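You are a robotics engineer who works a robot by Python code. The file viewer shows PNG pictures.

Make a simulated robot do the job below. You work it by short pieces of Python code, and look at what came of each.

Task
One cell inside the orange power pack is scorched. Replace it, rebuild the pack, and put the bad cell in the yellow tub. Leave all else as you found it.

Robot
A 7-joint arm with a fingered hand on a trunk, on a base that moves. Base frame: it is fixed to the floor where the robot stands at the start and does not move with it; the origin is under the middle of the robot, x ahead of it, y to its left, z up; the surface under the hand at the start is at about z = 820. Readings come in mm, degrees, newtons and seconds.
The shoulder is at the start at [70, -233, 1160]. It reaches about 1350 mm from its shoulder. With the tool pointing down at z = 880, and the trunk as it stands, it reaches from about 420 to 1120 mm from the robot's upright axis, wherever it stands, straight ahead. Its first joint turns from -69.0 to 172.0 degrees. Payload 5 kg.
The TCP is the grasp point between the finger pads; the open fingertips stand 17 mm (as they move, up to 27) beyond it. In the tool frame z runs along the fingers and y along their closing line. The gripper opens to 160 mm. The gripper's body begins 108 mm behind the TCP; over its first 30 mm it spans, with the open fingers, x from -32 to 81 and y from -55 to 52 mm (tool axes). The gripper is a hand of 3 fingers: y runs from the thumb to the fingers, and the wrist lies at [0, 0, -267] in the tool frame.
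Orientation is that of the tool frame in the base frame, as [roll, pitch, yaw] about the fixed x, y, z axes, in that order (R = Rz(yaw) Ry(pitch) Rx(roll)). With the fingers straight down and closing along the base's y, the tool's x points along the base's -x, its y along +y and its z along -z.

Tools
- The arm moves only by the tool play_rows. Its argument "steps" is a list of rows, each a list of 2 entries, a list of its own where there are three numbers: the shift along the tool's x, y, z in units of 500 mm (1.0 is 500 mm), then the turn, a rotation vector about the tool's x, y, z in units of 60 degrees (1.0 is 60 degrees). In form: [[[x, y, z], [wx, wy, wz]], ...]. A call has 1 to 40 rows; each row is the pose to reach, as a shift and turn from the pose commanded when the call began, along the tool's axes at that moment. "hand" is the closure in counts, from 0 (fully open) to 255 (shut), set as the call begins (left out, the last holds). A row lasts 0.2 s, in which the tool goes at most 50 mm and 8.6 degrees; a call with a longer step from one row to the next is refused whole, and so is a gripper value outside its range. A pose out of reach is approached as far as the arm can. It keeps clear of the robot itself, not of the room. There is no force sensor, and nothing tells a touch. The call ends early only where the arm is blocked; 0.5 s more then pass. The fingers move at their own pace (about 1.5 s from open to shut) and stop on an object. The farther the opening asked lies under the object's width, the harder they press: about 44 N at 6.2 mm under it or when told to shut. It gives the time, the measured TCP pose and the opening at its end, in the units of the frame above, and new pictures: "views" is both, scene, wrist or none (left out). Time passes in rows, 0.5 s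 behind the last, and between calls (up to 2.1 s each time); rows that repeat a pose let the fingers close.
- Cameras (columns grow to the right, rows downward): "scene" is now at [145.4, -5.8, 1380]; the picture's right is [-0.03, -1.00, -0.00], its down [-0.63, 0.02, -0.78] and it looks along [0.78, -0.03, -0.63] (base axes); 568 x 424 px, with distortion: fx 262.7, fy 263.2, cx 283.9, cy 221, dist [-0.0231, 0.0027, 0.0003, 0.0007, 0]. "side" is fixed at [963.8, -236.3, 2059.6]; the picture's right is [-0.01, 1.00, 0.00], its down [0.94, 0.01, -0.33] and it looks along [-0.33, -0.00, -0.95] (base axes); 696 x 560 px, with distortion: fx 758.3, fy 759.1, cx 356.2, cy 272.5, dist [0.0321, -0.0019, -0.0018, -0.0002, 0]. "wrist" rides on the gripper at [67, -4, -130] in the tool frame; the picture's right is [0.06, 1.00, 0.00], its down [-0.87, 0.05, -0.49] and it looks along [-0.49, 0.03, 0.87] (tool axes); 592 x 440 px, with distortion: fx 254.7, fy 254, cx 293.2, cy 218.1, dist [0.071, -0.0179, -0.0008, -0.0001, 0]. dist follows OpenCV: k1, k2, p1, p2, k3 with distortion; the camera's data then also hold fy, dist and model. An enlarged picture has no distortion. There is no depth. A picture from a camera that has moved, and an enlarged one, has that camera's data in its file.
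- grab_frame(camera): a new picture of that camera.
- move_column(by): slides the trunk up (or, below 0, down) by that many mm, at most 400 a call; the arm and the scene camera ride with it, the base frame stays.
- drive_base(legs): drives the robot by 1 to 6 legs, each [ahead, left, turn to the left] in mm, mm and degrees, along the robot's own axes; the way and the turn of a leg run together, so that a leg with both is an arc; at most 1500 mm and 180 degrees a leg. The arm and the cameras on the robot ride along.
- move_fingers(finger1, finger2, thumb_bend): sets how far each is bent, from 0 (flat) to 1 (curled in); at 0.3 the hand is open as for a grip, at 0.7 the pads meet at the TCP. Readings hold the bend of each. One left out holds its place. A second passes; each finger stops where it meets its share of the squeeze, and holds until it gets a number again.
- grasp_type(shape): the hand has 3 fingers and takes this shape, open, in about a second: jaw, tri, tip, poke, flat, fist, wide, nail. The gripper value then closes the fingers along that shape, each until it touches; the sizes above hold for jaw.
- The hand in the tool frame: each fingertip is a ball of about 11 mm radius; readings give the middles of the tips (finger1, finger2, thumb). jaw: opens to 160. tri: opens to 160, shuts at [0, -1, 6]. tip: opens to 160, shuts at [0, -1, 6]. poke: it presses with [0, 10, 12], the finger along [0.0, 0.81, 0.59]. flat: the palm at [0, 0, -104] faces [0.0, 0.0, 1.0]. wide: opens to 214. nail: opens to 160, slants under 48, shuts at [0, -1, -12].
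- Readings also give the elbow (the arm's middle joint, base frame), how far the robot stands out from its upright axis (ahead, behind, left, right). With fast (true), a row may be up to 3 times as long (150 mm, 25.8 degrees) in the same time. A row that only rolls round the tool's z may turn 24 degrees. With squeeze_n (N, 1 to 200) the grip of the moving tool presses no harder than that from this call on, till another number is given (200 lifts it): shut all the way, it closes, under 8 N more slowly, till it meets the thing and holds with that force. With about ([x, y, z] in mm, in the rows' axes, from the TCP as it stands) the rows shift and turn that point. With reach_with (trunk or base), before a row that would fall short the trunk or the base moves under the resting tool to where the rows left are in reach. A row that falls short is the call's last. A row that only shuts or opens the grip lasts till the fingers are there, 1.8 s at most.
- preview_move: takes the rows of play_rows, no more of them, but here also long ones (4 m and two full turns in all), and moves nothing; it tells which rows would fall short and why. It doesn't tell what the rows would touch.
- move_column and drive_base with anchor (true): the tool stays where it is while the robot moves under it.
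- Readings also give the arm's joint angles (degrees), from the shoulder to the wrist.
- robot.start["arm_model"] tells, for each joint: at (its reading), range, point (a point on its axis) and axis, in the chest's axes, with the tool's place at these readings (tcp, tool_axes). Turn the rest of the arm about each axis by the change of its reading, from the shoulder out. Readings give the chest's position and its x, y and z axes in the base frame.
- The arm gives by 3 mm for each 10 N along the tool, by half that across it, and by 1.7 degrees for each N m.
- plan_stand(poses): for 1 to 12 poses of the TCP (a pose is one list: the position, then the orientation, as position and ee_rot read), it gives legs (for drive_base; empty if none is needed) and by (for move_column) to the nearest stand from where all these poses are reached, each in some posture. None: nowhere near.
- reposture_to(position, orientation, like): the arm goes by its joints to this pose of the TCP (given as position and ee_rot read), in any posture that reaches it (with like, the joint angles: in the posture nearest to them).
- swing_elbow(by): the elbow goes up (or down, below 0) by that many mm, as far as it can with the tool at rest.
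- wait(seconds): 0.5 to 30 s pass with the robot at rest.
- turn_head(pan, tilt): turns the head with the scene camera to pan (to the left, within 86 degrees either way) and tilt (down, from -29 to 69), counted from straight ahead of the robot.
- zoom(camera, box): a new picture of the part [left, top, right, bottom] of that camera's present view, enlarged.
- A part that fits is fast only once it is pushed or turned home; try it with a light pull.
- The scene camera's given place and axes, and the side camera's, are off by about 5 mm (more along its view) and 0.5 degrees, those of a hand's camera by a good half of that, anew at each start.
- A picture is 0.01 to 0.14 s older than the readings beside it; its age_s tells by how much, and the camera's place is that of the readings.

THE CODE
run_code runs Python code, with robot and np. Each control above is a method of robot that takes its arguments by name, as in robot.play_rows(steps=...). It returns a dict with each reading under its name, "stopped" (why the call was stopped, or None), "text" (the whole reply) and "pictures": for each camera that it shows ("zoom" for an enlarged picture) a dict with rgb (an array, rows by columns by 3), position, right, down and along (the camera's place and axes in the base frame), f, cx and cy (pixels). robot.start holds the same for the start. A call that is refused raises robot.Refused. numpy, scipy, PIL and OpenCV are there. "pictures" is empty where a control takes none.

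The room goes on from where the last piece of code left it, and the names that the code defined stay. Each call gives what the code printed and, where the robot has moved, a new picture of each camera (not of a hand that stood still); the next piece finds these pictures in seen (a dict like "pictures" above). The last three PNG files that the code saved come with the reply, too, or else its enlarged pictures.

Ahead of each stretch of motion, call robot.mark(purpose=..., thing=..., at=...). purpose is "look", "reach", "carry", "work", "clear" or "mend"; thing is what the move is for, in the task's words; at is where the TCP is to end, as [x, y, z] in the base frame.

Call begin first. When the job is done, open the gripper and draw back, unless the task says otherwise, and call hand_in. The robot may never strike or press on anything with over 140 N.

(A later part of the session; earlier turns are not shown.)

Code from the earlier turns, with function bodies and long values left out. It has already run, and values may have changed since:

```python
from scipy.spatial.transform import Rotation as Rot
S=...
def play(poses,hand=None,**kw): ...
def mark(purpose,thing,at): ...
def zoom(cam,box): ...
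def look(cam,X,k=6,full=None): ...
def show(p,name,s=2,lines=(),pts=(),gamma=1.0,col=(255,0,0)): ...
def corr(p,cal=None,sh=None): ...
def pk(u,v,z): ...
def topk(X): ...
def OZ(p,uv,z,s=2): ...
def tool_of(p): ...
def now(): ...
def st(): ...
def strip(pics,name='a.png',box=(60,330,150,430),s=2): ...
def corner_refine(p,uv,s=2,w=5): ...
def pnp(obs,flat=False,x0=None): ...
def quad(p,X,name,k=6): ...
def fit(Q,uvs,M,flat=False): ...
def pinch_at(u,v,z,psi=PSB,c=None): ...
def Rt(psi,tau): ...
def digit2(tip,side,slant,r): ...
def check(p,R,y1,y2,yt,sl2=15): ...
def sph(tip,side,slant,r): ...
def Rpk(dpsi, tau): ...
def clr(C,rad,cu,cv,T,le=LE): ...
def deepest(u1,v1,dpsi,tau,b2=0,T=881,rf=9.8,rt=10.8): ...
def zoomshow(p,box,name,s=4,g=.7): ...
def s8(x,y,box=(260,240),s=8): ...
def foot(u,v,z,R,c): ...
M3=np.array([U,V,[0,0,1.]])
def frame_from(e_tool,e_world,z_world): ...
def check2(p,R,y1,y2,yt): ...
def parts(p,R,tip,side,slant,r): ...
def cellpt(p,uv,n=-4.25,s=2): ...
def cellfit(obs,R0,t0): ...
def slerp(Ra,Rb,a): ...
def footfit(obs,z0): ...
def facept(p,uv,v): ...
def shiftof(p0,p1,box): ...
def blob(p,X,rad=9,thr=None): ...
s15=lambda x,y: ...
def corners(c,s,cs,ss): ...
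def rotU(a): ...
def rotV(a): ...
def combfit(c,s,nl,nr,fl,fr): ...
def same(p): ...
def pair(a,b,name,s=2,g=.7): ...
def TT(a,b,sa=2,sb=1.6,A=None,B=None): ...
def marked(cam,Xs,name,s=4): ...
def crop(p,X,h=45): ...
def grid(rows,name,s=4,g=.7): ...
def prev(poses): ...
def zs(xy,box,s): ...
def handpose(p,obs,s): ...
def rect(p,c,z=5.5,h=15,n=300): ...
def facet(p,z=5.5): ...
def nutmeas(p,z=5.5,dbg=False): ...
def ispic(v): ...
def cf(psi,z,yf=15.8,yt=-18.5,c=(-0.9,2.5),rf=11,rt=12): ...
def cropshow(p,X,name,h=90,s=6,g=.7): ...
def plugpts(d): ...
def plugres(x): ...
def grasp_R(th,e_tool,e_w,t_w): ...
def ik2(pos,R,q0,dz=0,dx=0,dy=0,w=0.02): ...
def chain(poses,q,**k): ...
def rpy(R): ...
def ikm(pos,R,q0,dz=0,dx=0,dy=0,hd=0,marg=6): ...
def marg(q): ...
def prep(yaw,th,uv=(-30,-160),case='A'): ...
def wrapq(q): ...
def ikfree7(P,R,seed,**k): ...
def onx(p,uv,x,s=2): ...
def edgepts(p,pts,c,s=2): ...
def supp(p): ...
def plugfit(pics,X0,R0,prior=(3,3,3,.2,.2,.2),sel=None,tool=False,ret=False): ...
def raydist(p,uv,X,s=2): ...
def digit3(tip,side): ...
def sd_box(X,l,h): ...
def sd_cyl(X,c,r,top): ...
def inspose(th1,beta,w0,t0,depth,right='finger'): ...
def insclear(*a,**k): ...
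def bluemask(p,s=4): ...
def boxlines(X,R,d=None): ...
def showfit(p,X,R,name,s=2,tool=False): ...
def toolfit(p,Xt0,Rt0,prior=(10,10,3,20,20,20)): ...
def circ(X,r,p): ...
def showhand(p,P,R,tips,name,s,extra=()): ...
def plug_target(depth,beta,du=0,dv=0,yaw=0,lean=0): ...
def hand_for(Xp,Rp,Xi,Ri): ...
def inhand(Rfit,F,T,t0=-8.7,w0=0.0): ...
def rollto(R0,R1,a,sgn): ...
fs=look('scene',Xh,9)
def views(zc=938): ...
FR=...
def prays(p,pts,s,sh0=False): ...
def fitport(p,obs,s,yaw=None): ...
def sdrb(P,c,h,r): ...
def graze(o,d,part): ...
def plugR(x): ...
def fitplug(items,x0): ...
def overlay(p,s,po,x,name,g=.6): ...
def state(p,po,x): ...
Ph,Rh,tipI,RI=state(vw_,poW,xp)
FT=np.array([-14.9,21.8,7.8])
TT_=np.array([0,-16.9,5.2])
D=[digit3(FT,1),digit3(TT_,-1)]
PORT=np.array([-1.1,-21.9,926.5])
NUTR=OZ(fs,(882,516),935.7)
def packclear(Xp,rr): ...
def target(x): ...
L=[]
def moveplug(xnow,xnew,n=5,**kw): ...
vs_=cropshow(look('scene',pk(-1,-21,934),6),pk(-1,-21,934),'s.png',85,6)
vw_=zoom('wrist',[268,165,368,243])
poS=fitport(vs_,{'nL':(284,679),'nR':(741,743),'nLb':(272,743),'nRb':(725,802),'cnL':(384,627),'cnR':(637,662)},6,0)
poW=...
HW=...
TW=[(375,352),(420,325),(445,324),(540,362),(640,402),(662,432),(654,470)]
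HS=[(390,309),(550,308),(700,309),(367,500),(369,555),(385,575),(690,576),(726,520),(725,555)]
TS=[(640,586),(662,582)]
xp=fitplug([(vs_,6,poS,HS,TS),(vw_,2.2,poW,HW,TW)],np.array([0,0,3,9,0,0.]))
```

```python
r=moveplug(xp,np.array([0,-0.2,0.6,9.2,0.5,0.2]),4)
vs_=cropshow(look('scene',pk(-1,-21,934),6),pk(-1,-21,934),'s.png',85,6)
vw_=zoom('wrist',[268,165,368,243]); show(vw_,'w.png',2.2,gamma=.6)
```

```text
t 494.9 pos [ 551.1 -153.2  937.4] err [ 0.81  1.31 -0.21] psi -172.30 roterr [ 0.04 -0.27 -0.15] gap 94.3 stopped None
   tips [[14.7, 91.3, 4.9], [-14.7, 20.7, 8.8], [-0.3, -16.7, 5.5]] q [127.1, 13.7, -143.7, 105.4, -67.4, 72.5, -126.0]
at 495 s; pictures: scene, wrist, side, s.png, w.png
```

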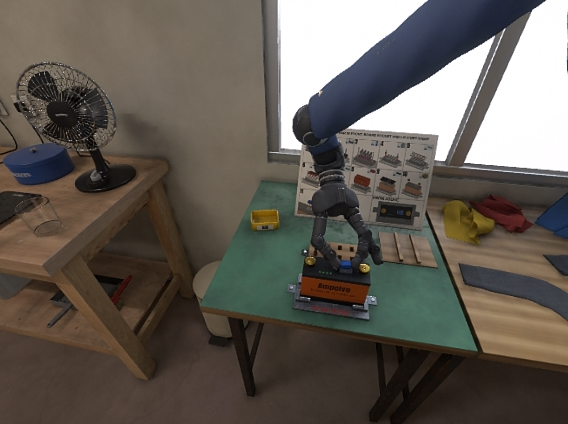

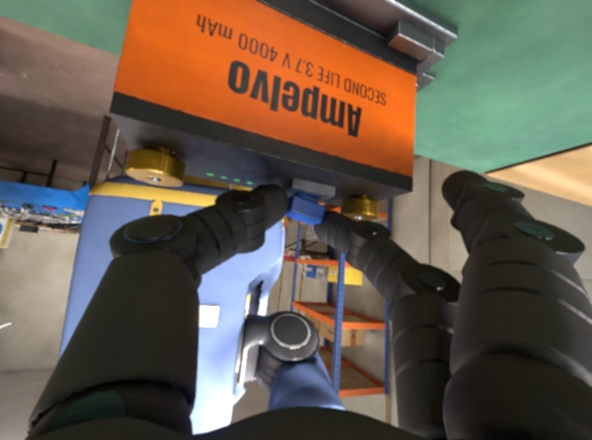

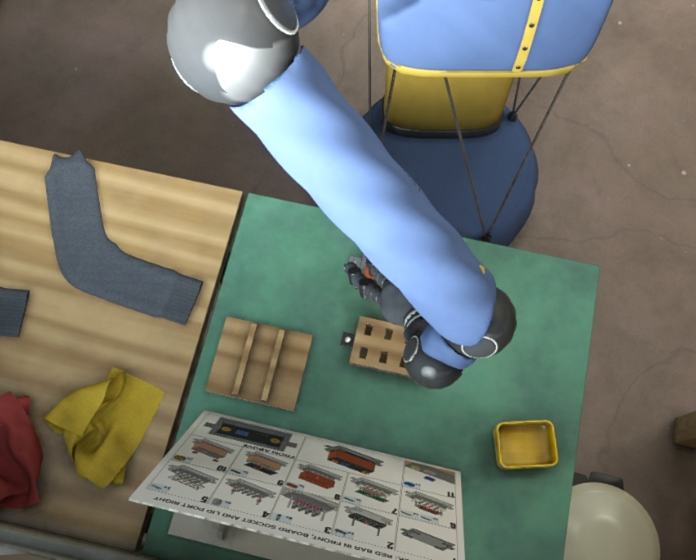

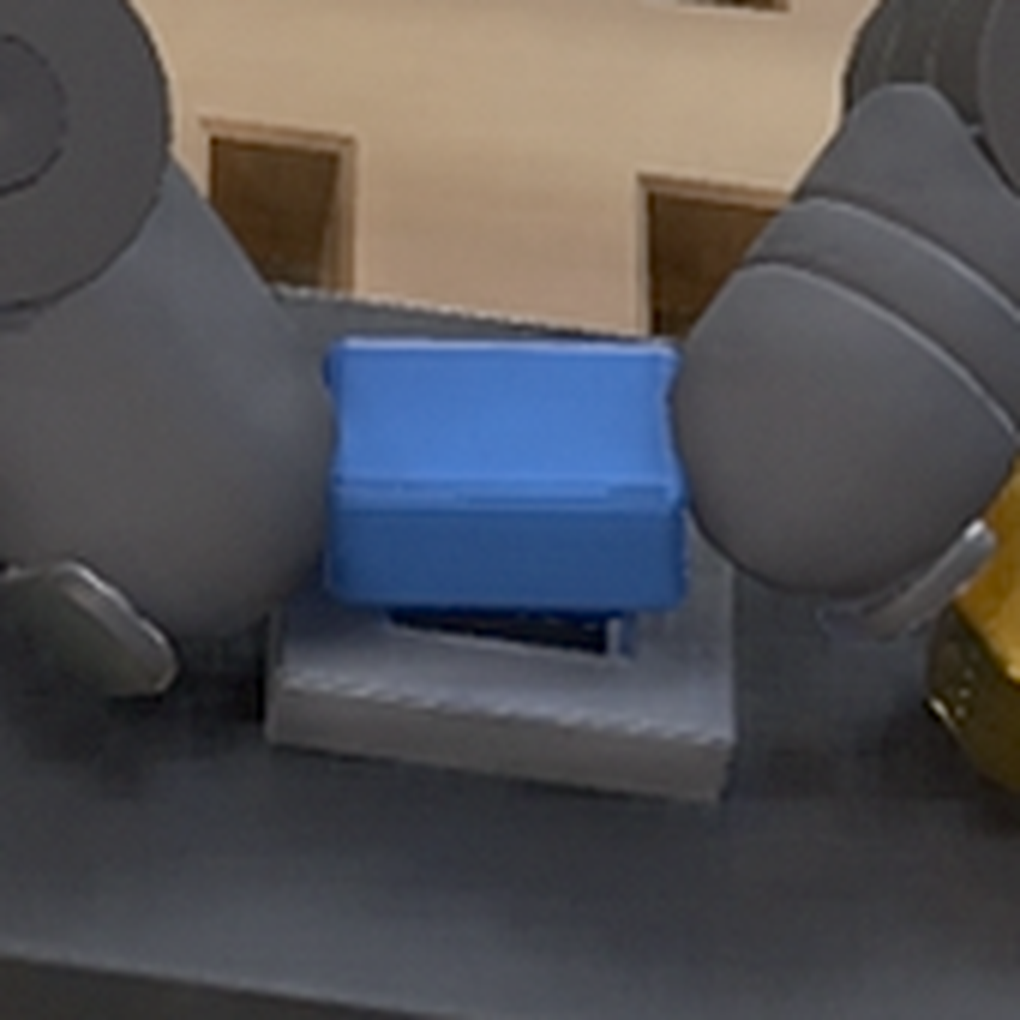

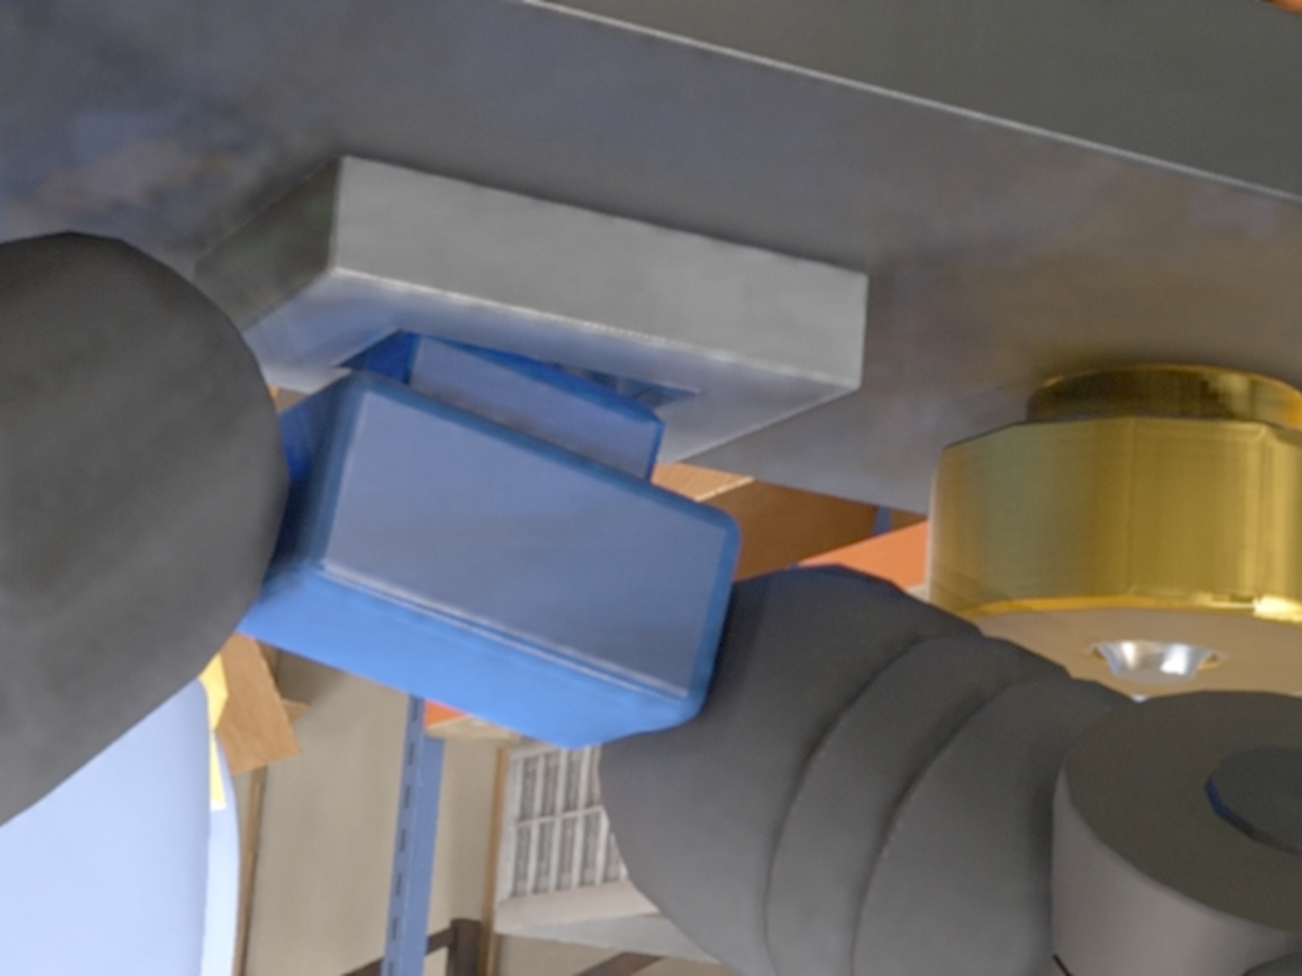

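```python
poS=fitport(vs_,{'nL':(279,679),'nR':(736,743),'nLb':(267,743),'nRb':(720,802),'cnL':(379,627),'cnR':(632,662)},6,0)
poW=fitport(vw_,{'fL':(333,269),'fR':(860,387),'fLb':(341,155),'fRb':(868,274),'cfL':(403,329),'cnL':(337,366),'cfR':(701,393)},2.2,0)
HS=[(350,338),(510,341),(660,343),(326,540),(328,585),(345,606),(655,612),(686,550),(684,590)]; TS=[]
xp=fitplug([(vs_,6,poS,HS,TS),(vw_,2.2,poW,HW,TW[-3:])],np.array([0,0,0.5,9,0,0.]))
```

```text
port [ -1.   -21.79 926.5    0.06] res 0.19
port [ -1.97 -22.66 925.23   0.06] res 0.25
plug du,dv,dz,beta,lean,yaw [ 0.39 -0.29 -0.22  9.36  0.63 -0.46] +- [0.13 0.08 0.04 0.32 0.56 0.59] 
 res [ 0.02  0.05  0.14 -0.07 -0.05  0.4   0.21 -0.2  -0.36  0.03 -0.04  0.07 -0.03  0.07  0.07  0.01 -0.2  -0.16 -0.14  0.08  0.06 -0.09  0.19  0.24]
at 495 s; pictures: none, as the robot has not moved
```

```python
r=moveplug(xp,np.array([0.05,-0.15,-2.4,8.3,0.4,-0.2]),4)
vs_=cropshow(look('scene',pk(-1,-21,934),6),pk(-1,-21,934),'s.png',85,6)
vw_=zoom('wrist',[268,165,368,243]); show(vw_,'w.png',2.2,gamma=.6)
```

```text
t 496.1 pos [ 550.  -154.1  937.3] err [0.14 0.36 1.66] psi -171.81 roterr [-0.13 -0.26  0.05] gap 96.9 stopped None
   tips [[14.7, 91.3, 4.9], [-15.2, 19.9, 7.0], [0.3, -19.3, 4.7]] q [127.1, 14.4, -143.2, 106.0, -66.9, 71.7, -125.9]
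at 496 s; pictures: scene, wrist, side, s.png, w.png
```

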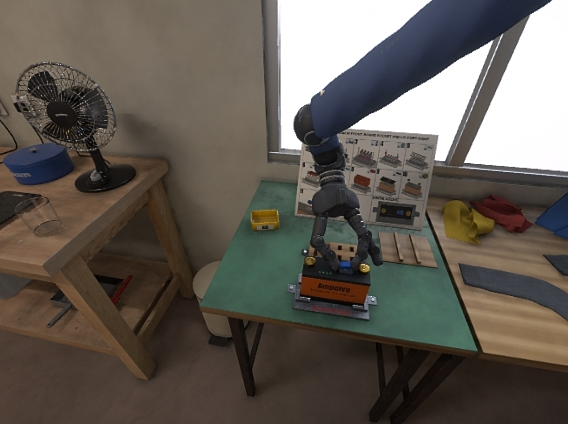

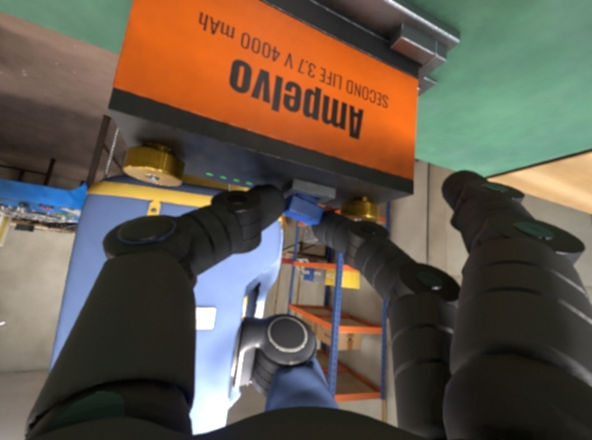

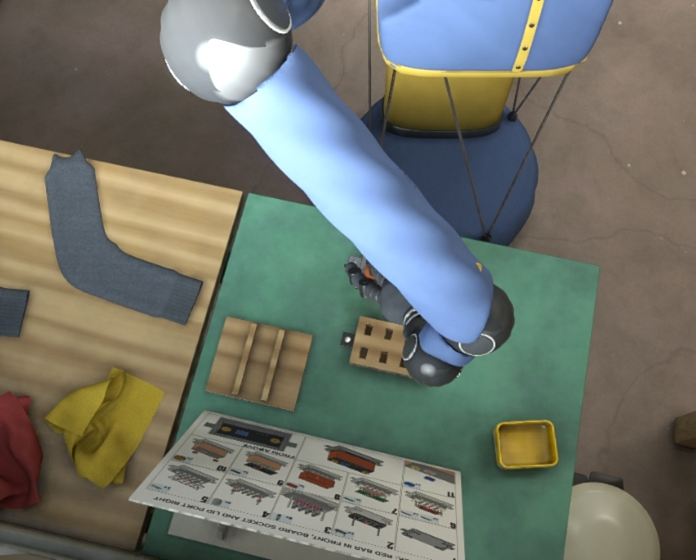

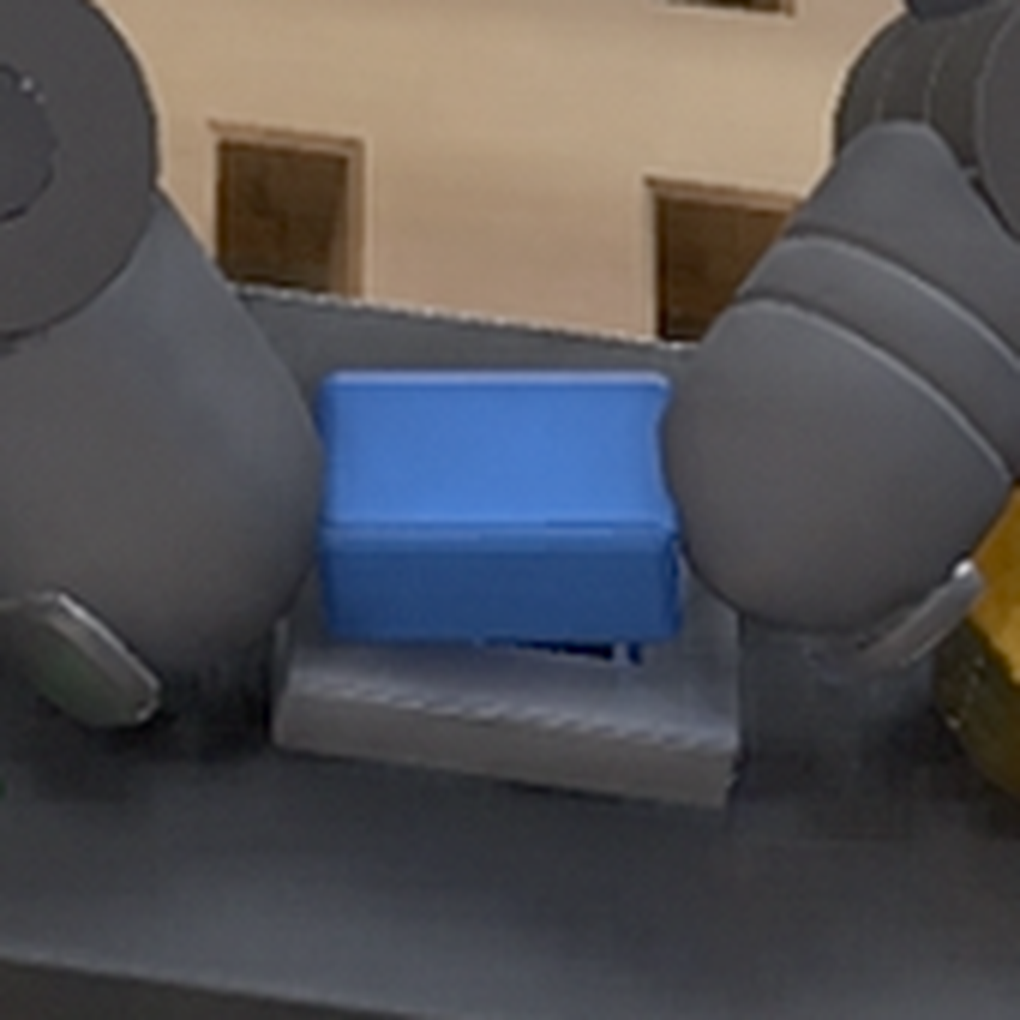

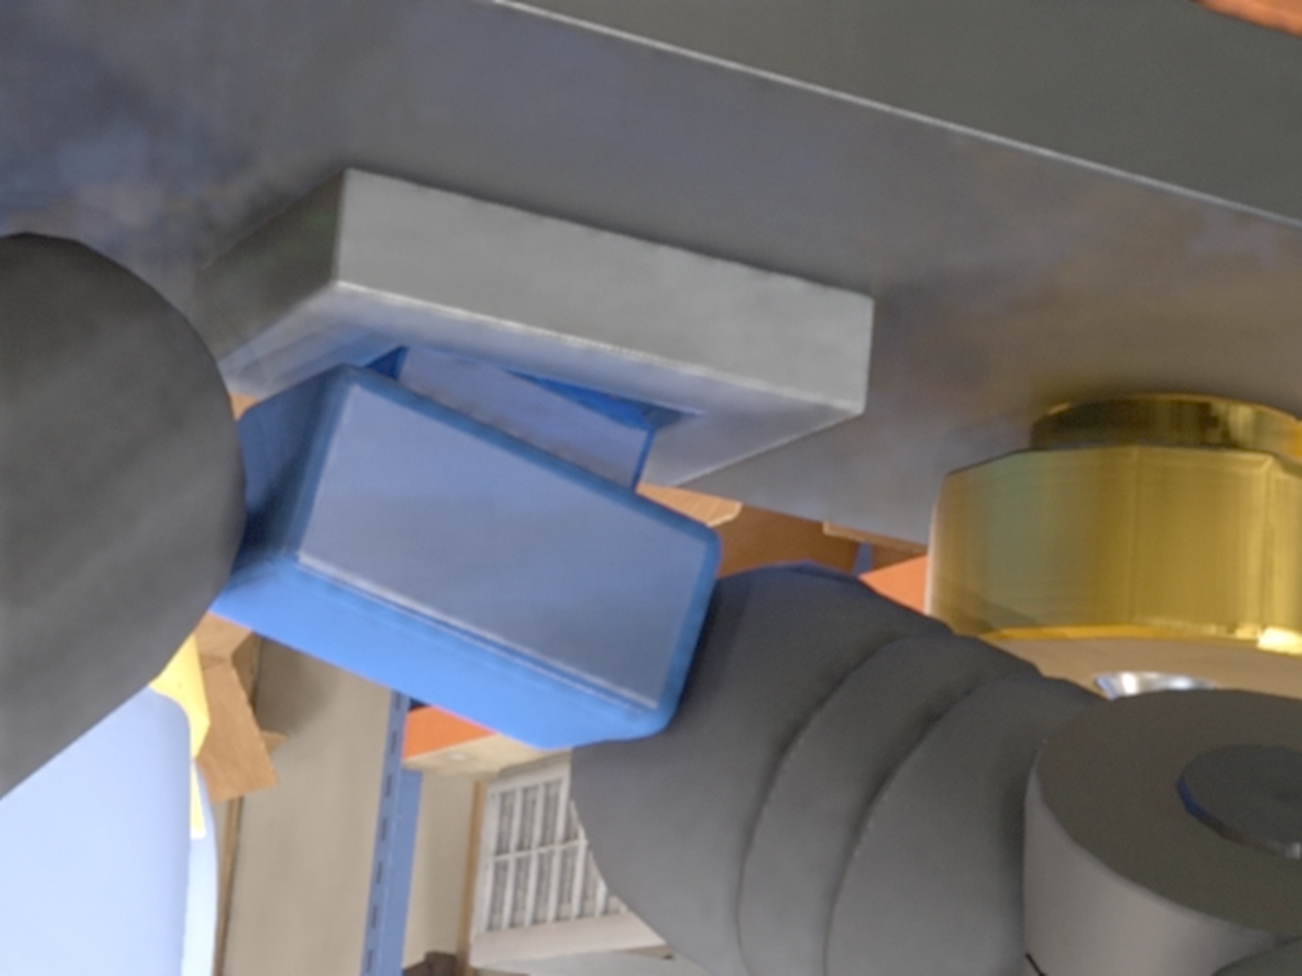

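```python
r=now() if 'now' in globals() else None
print(r if not isinstance(r,dict) else {k:v for k,v in r.items() if k not in('pictures','text')})
st()
cropshow(look('scene',pk(-1,-21,934),6),pk(-1,-21,934),'s.png',85,6)
w=zoom('wrist',[268,165,368,243])
show(w,'w.png',1)
```

```text
(array([ 550.46, -153.11,  936.38]), array([[ 0.63,  0.14, -0.76],
       [ 0.14, -0.99, -0.07],
       [-0.76, -0.06, -0.65]]))
settled TCP in pack [  6.63 -12.99 936.38] cmd [  6.33 -14.44 935.64] psi-PSI -249.70 tilt [-3.74 49.55]
at 496 s; pictures: s.png, w.png
```

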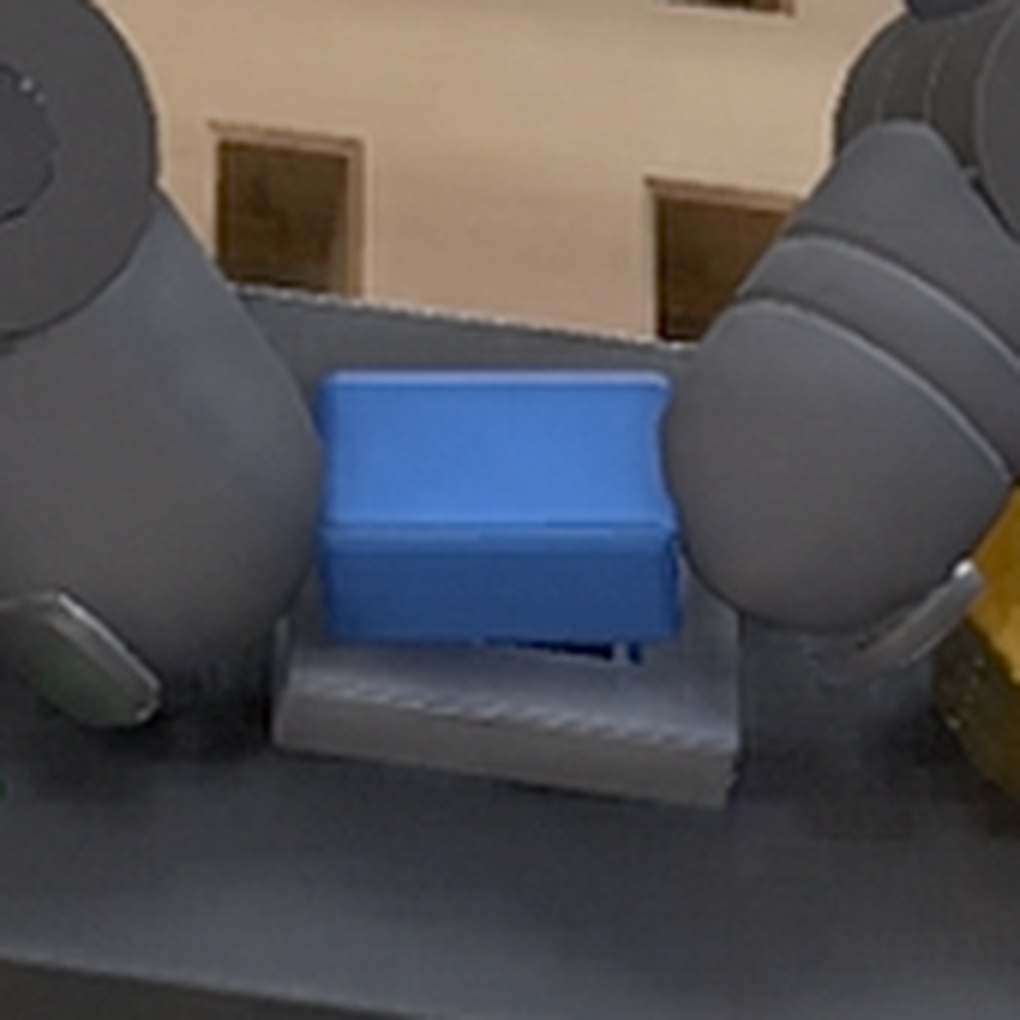

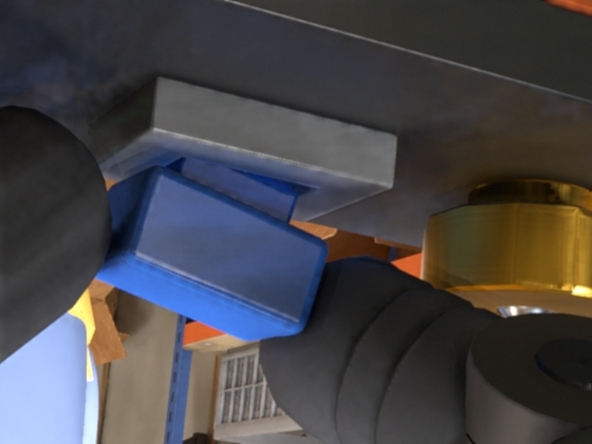

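```python
mark('clear','blue plug',S['p'])
r=robot.move_fingers(finger2=0.650,thumb_bend=0.635)
print(r['text'])
cropshow(look('scene',pk(-1,-21,934),6),pk(-1,-21,934),'s.png',85,6)
w=zoom('wrist',[268,165,368,243])
show(w,'w.png',1.5)
```

```text
t: 497.4
position: [549.9, -153.8, 936.9]
ee_rot: [-174.6, 49.5, 12.4]
finger_gap: 102.0
shape: fingers
bend: [0.3, 0.65, 0.63]
fingertips: [[14.7, 91.3, 4.9], [-14.8, 20.9, 6.0], [0.3, -25.0, 3.6]]
joint angles: [127.1, 14.4, -143.1, 106.0, -66.9, 71.6, -125.8]
elbow: [528.6, -351.3, 1466.0]
trunk travel left (down, up): [-550.0, 390.0]
robot x, y, heading: [0.2, -0.8, -0.0]
stands out: [815.0, 280.0, 280.0, 444.0]
chest position: [5.5, -2.4, 1157.9]
chest axes: [[1.0, 0.0, -0.0046], [0.0, 1.0, 0.0028], [0.0046, -0.0028, 1.0]]
head pan, tilt: [-1.9, 38.6]
at 497 s; pictures: scene, wrist, side, s.png, w.png
```

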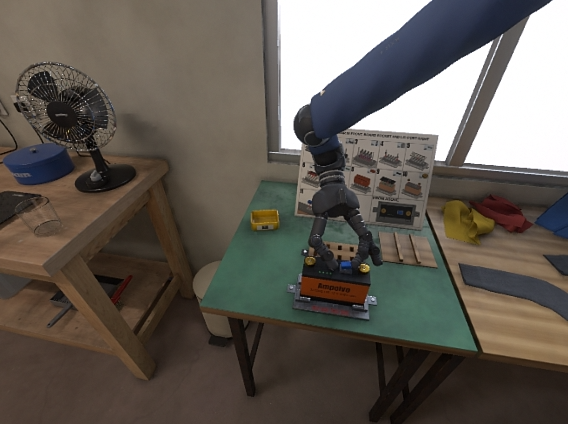

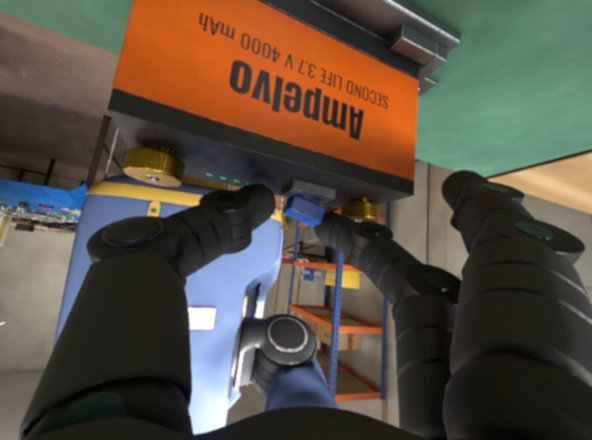

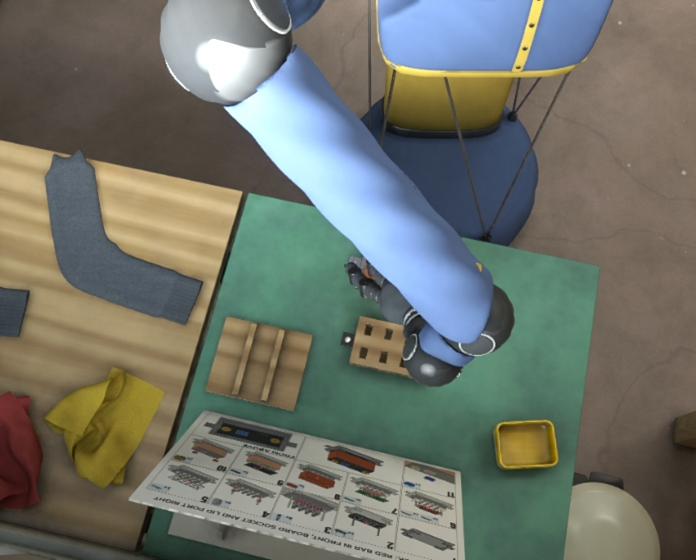

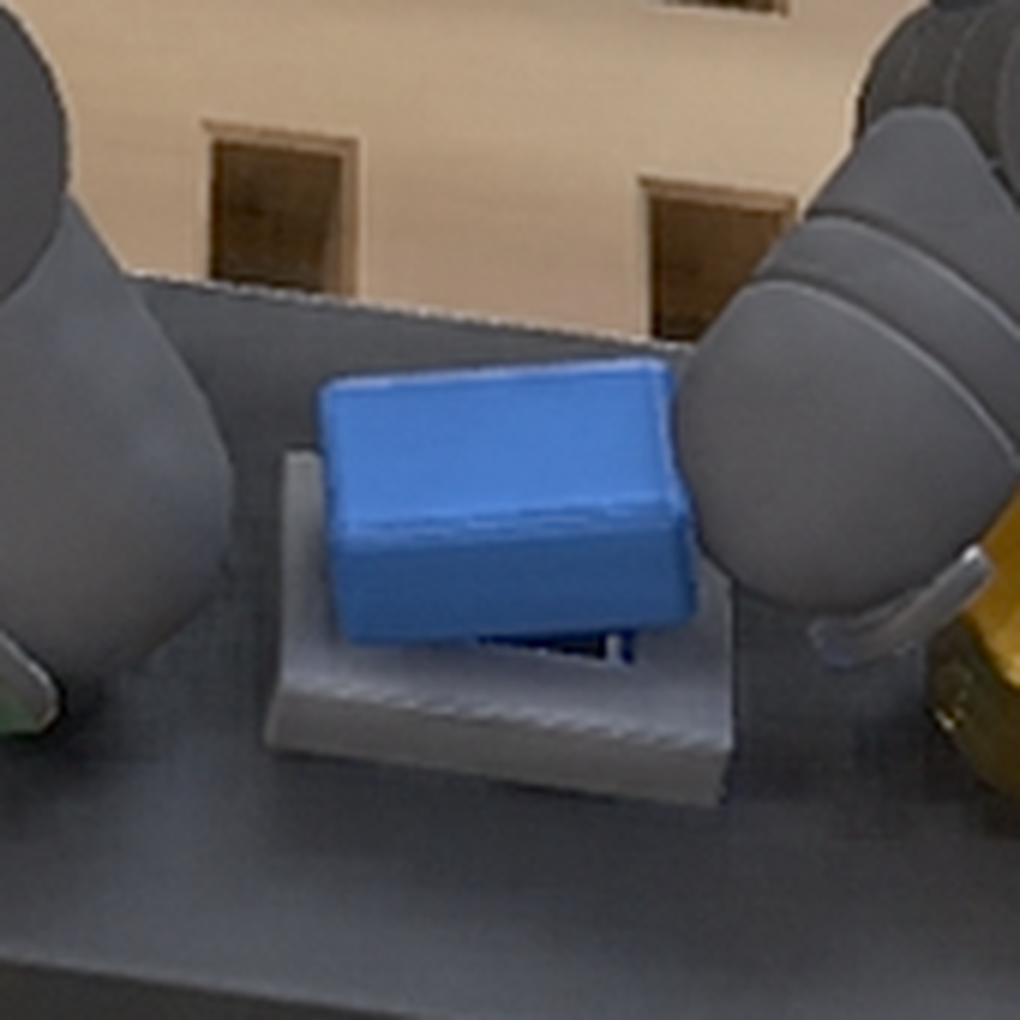

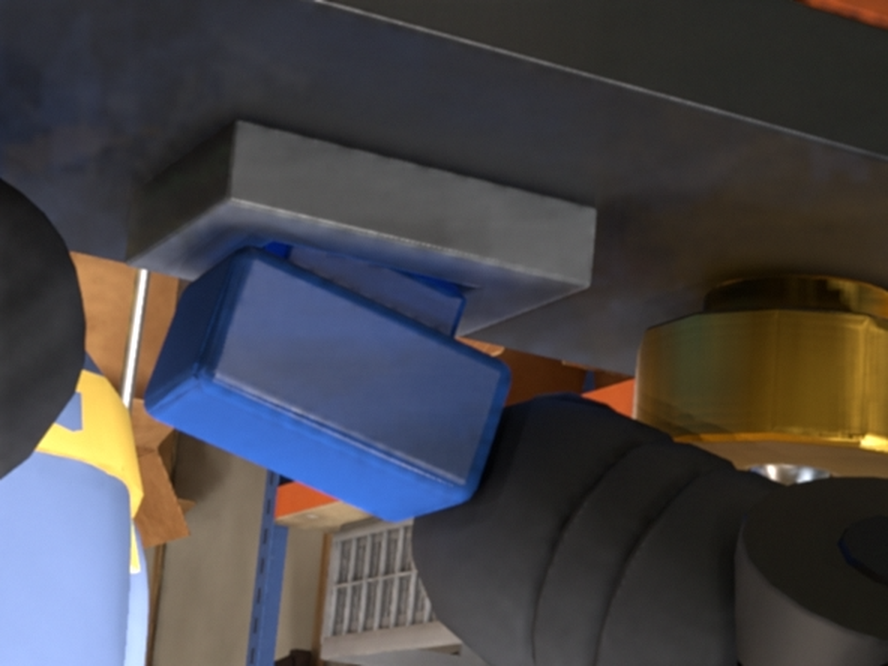

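```python
w=zoom('wrist',[280,175,340,219.6])
show(w,'w.png',2,gamma=.7)
sc=look('scene',pk(-1,-21,934),6)
cropshow(sc,pk(-1,-21,934),'s.png',55,10,g=.55)
st()
```

```text
settled TCP in pack [  6.47 -12.72 935.98] cmd [  6.33 -14.44 935.64] psi-PSI -249.70 tilt [-3.73 49.55]
at 497 s; pictures: w.png, s.png
```

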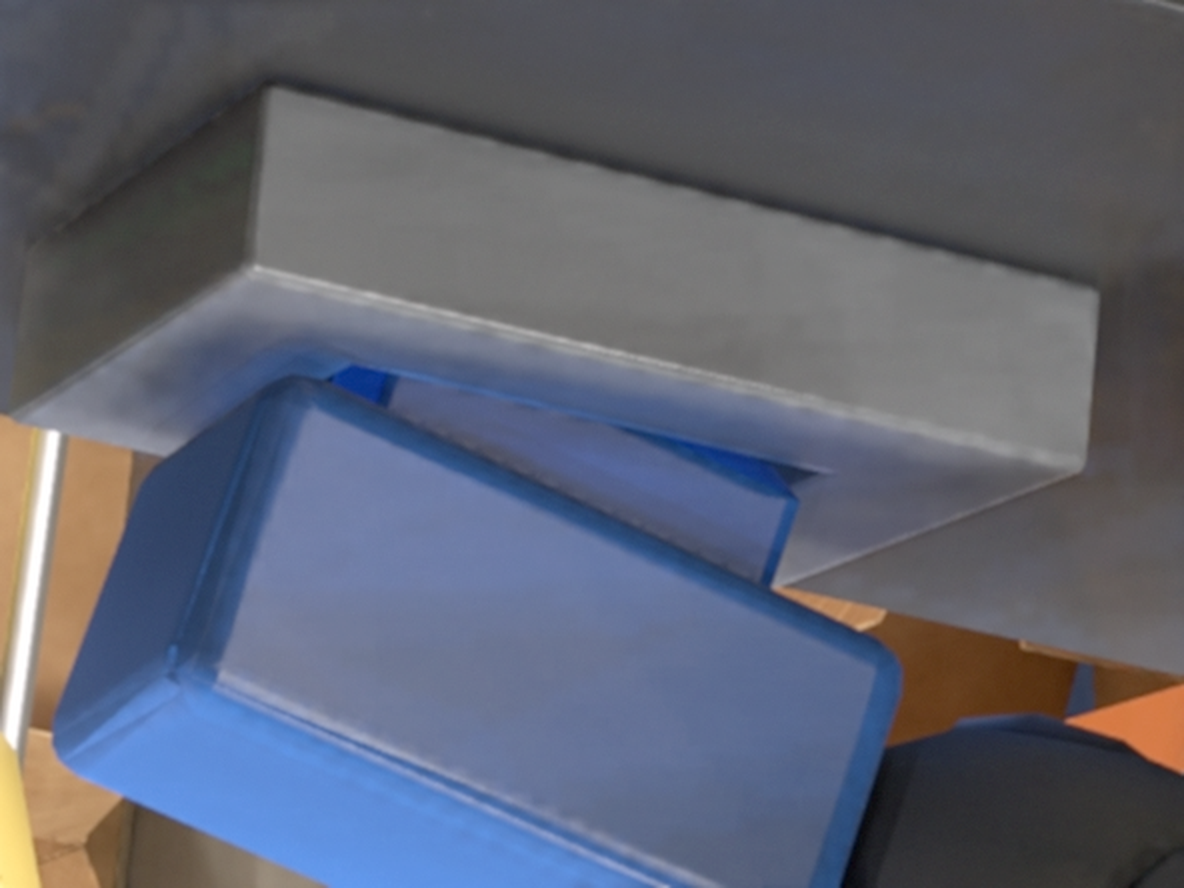

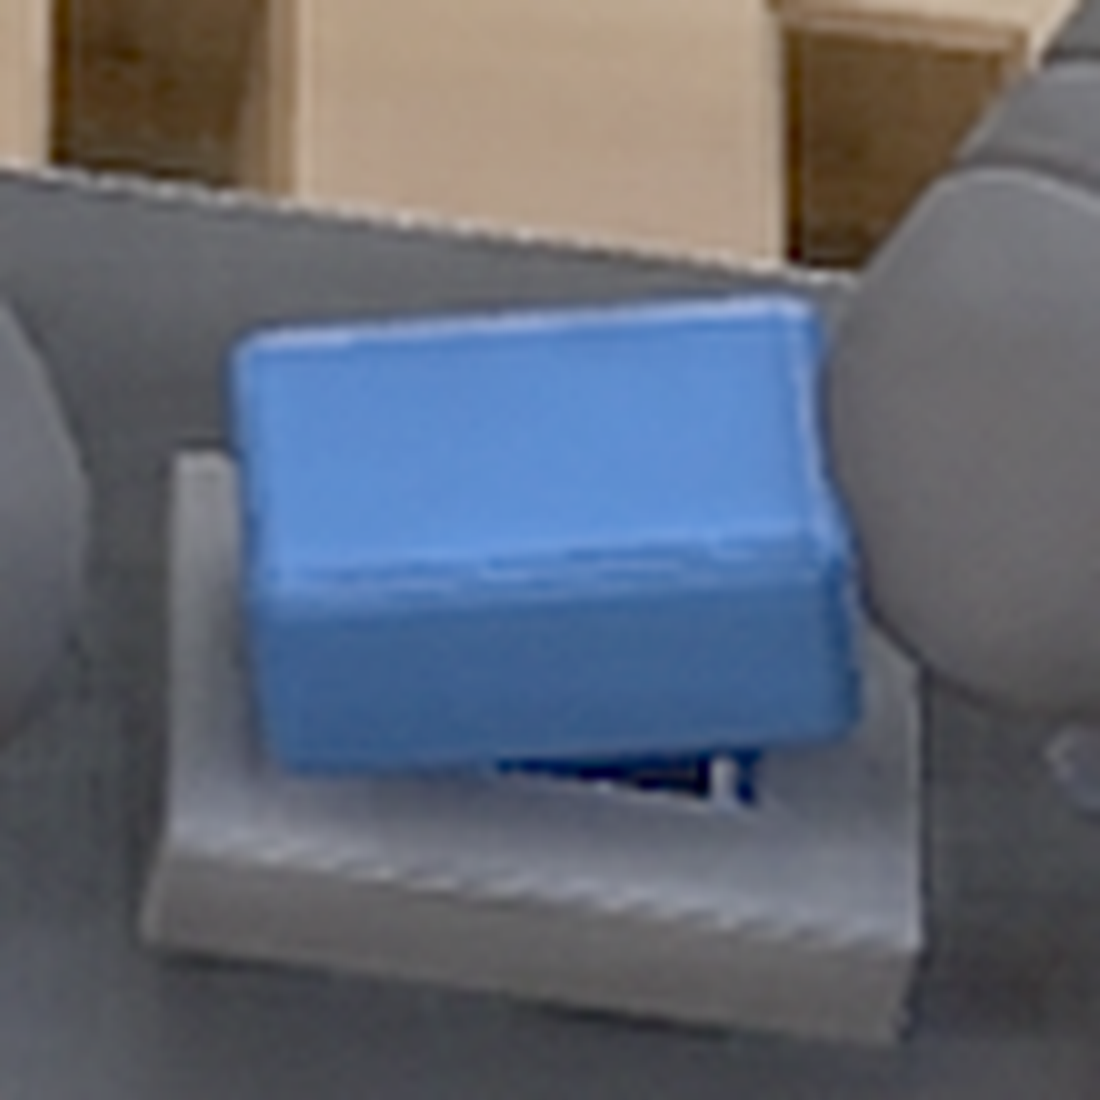

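```python
print(FR)
W1=zoom('wrist',[268,165,368,243]); show(W1,'w.png',2,gamma=.7)
S1=cropshow(sc,pk(-1,-21,934),'s.png',55,10,g=.55)
```

```text
{'fL': (9.9, 14, 0), 'fR': (9.9, -14, 0), 'nL': (-9.9, 14, 0), 'nR': (-9.9, -14, 0), 'fLb': (9.9, 14, -6), 'fRb': (9.9, -14, -6), 'nLb': (-9.9, 14, -6), 'nRb': (-9.9, -14, -6), 'cfL': (4.3, 8, 0), 'cfR': (4.3, -8, 0), 'cnL': (-4.3, 8, 0), 'cnR': (-4.3, -8, 0)}
at 497 s; pictures: w.png, s.png
```

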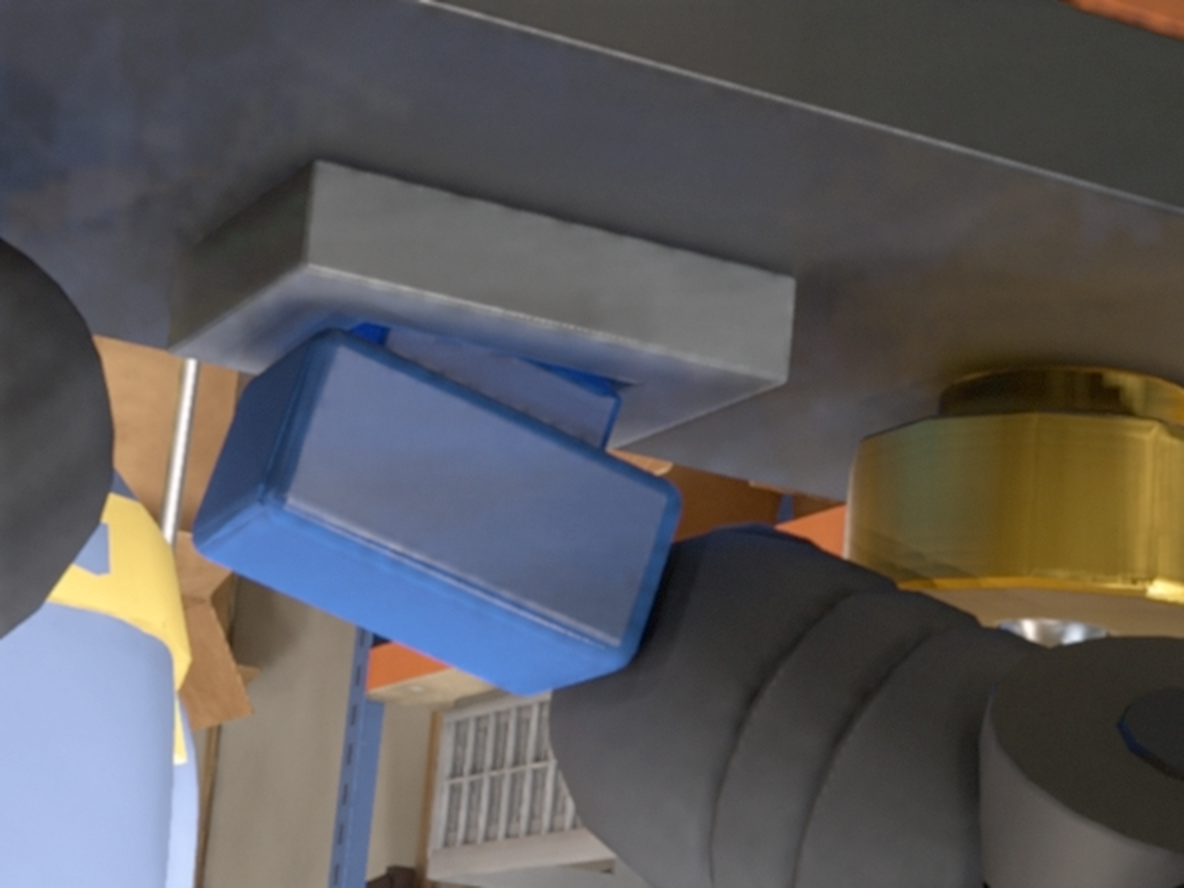

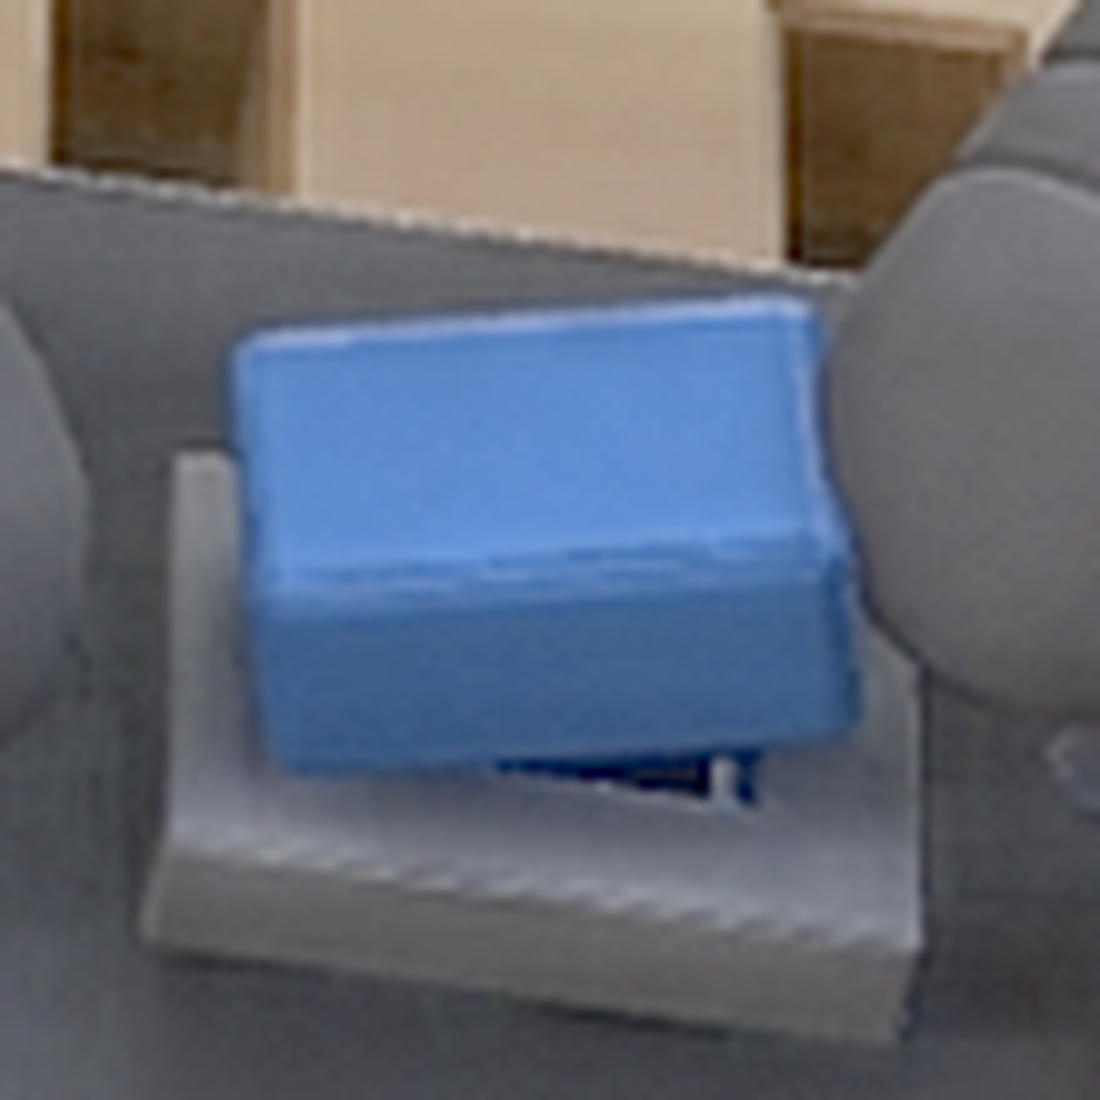

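```python
poW=fitport(W1,{'fL':(306,264),'fR':(788,381),'fLb':(318,160),'fRb':(795,279),'nL':(167,349)},2)
poS=fitport(S1,{'fL':(174,453),'nL':(168,835),'nR':(920,943),'nLb':(145,937),'nRb':(898,1038)},10,yaw=poW[3])
hW=[(380,345),(500,399),(640,466),(676,535),(648,625),(230,568),(480,677),(232,420),(203,503),(270,368),(300,346),(580,682)]
tW=[(613,420),(607,440),(560,376),(600,391)]
hS=[(300,326),(500,313),(760,297),(231,400),(240,560),(257,720),(350,772),(600,757),(800,747),(858,680)]
x=fitplug([(W1,2,poW,hW,tW),(S1,10,poS,hS,[])],[0,0,-1,12,0,0]); xP=x
overlay(W1,2,poW,x,'w.png'); overlay(S1,10,poS,x,'s.png')
R=plugR(x); X=x[:3]-R@np.array([0,5.05,0])
for a in(-6.72,6.72):
  for b in(-3.1,3.1): print(X+R@[a,5.05,b])
for a in(-11,11):
  for b in(-6.5,6.5): print('head',X+R@[a,0,b], X+R@[a,-11,b])
```

```text
port [ -2.03 -21.5  925.62  -0.69] res 0.32
port [ -1.02 -21.88 926.5   -0.33] res 0.33
plug du,dv,dz,beta,lean,yaw [-0.21 -1.45 -1.54 13.32  0.72  1.75] +- [0.19 0.09 0.06 0.38 0.85 0.71] 
 res [-0.09  0.1   0.14  0.21  0.24  0.05 -0.14  0.07 -0.01 -0.14 -0.02 -0.05  0.29  0.32 -0.79 -0.58 -0.01  0.12  0.26  0.3   0.08  0.28  0.44  0.25
  0.18 -0.33]
[-3.53  4.99 -3.04]
[ 2.67  5.18 -3.12]
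[-3.09 -8.08  0.05]
[ 3.11 -7.89 -0.03]
head [-7.04 10.21  0.93] [-6.98 12.75 11.63]
head [ 5.95 10.61  0.76] [ 6.01 13.15 11.47]
head [ -6.32 -11.18   5.99] [-6.26 -8.65 16.7 ]
head [  6.67 -10.79   5.83] [ 6.73 -8.25 16.53]
at 497 s; pictures: w.png, s.png
```

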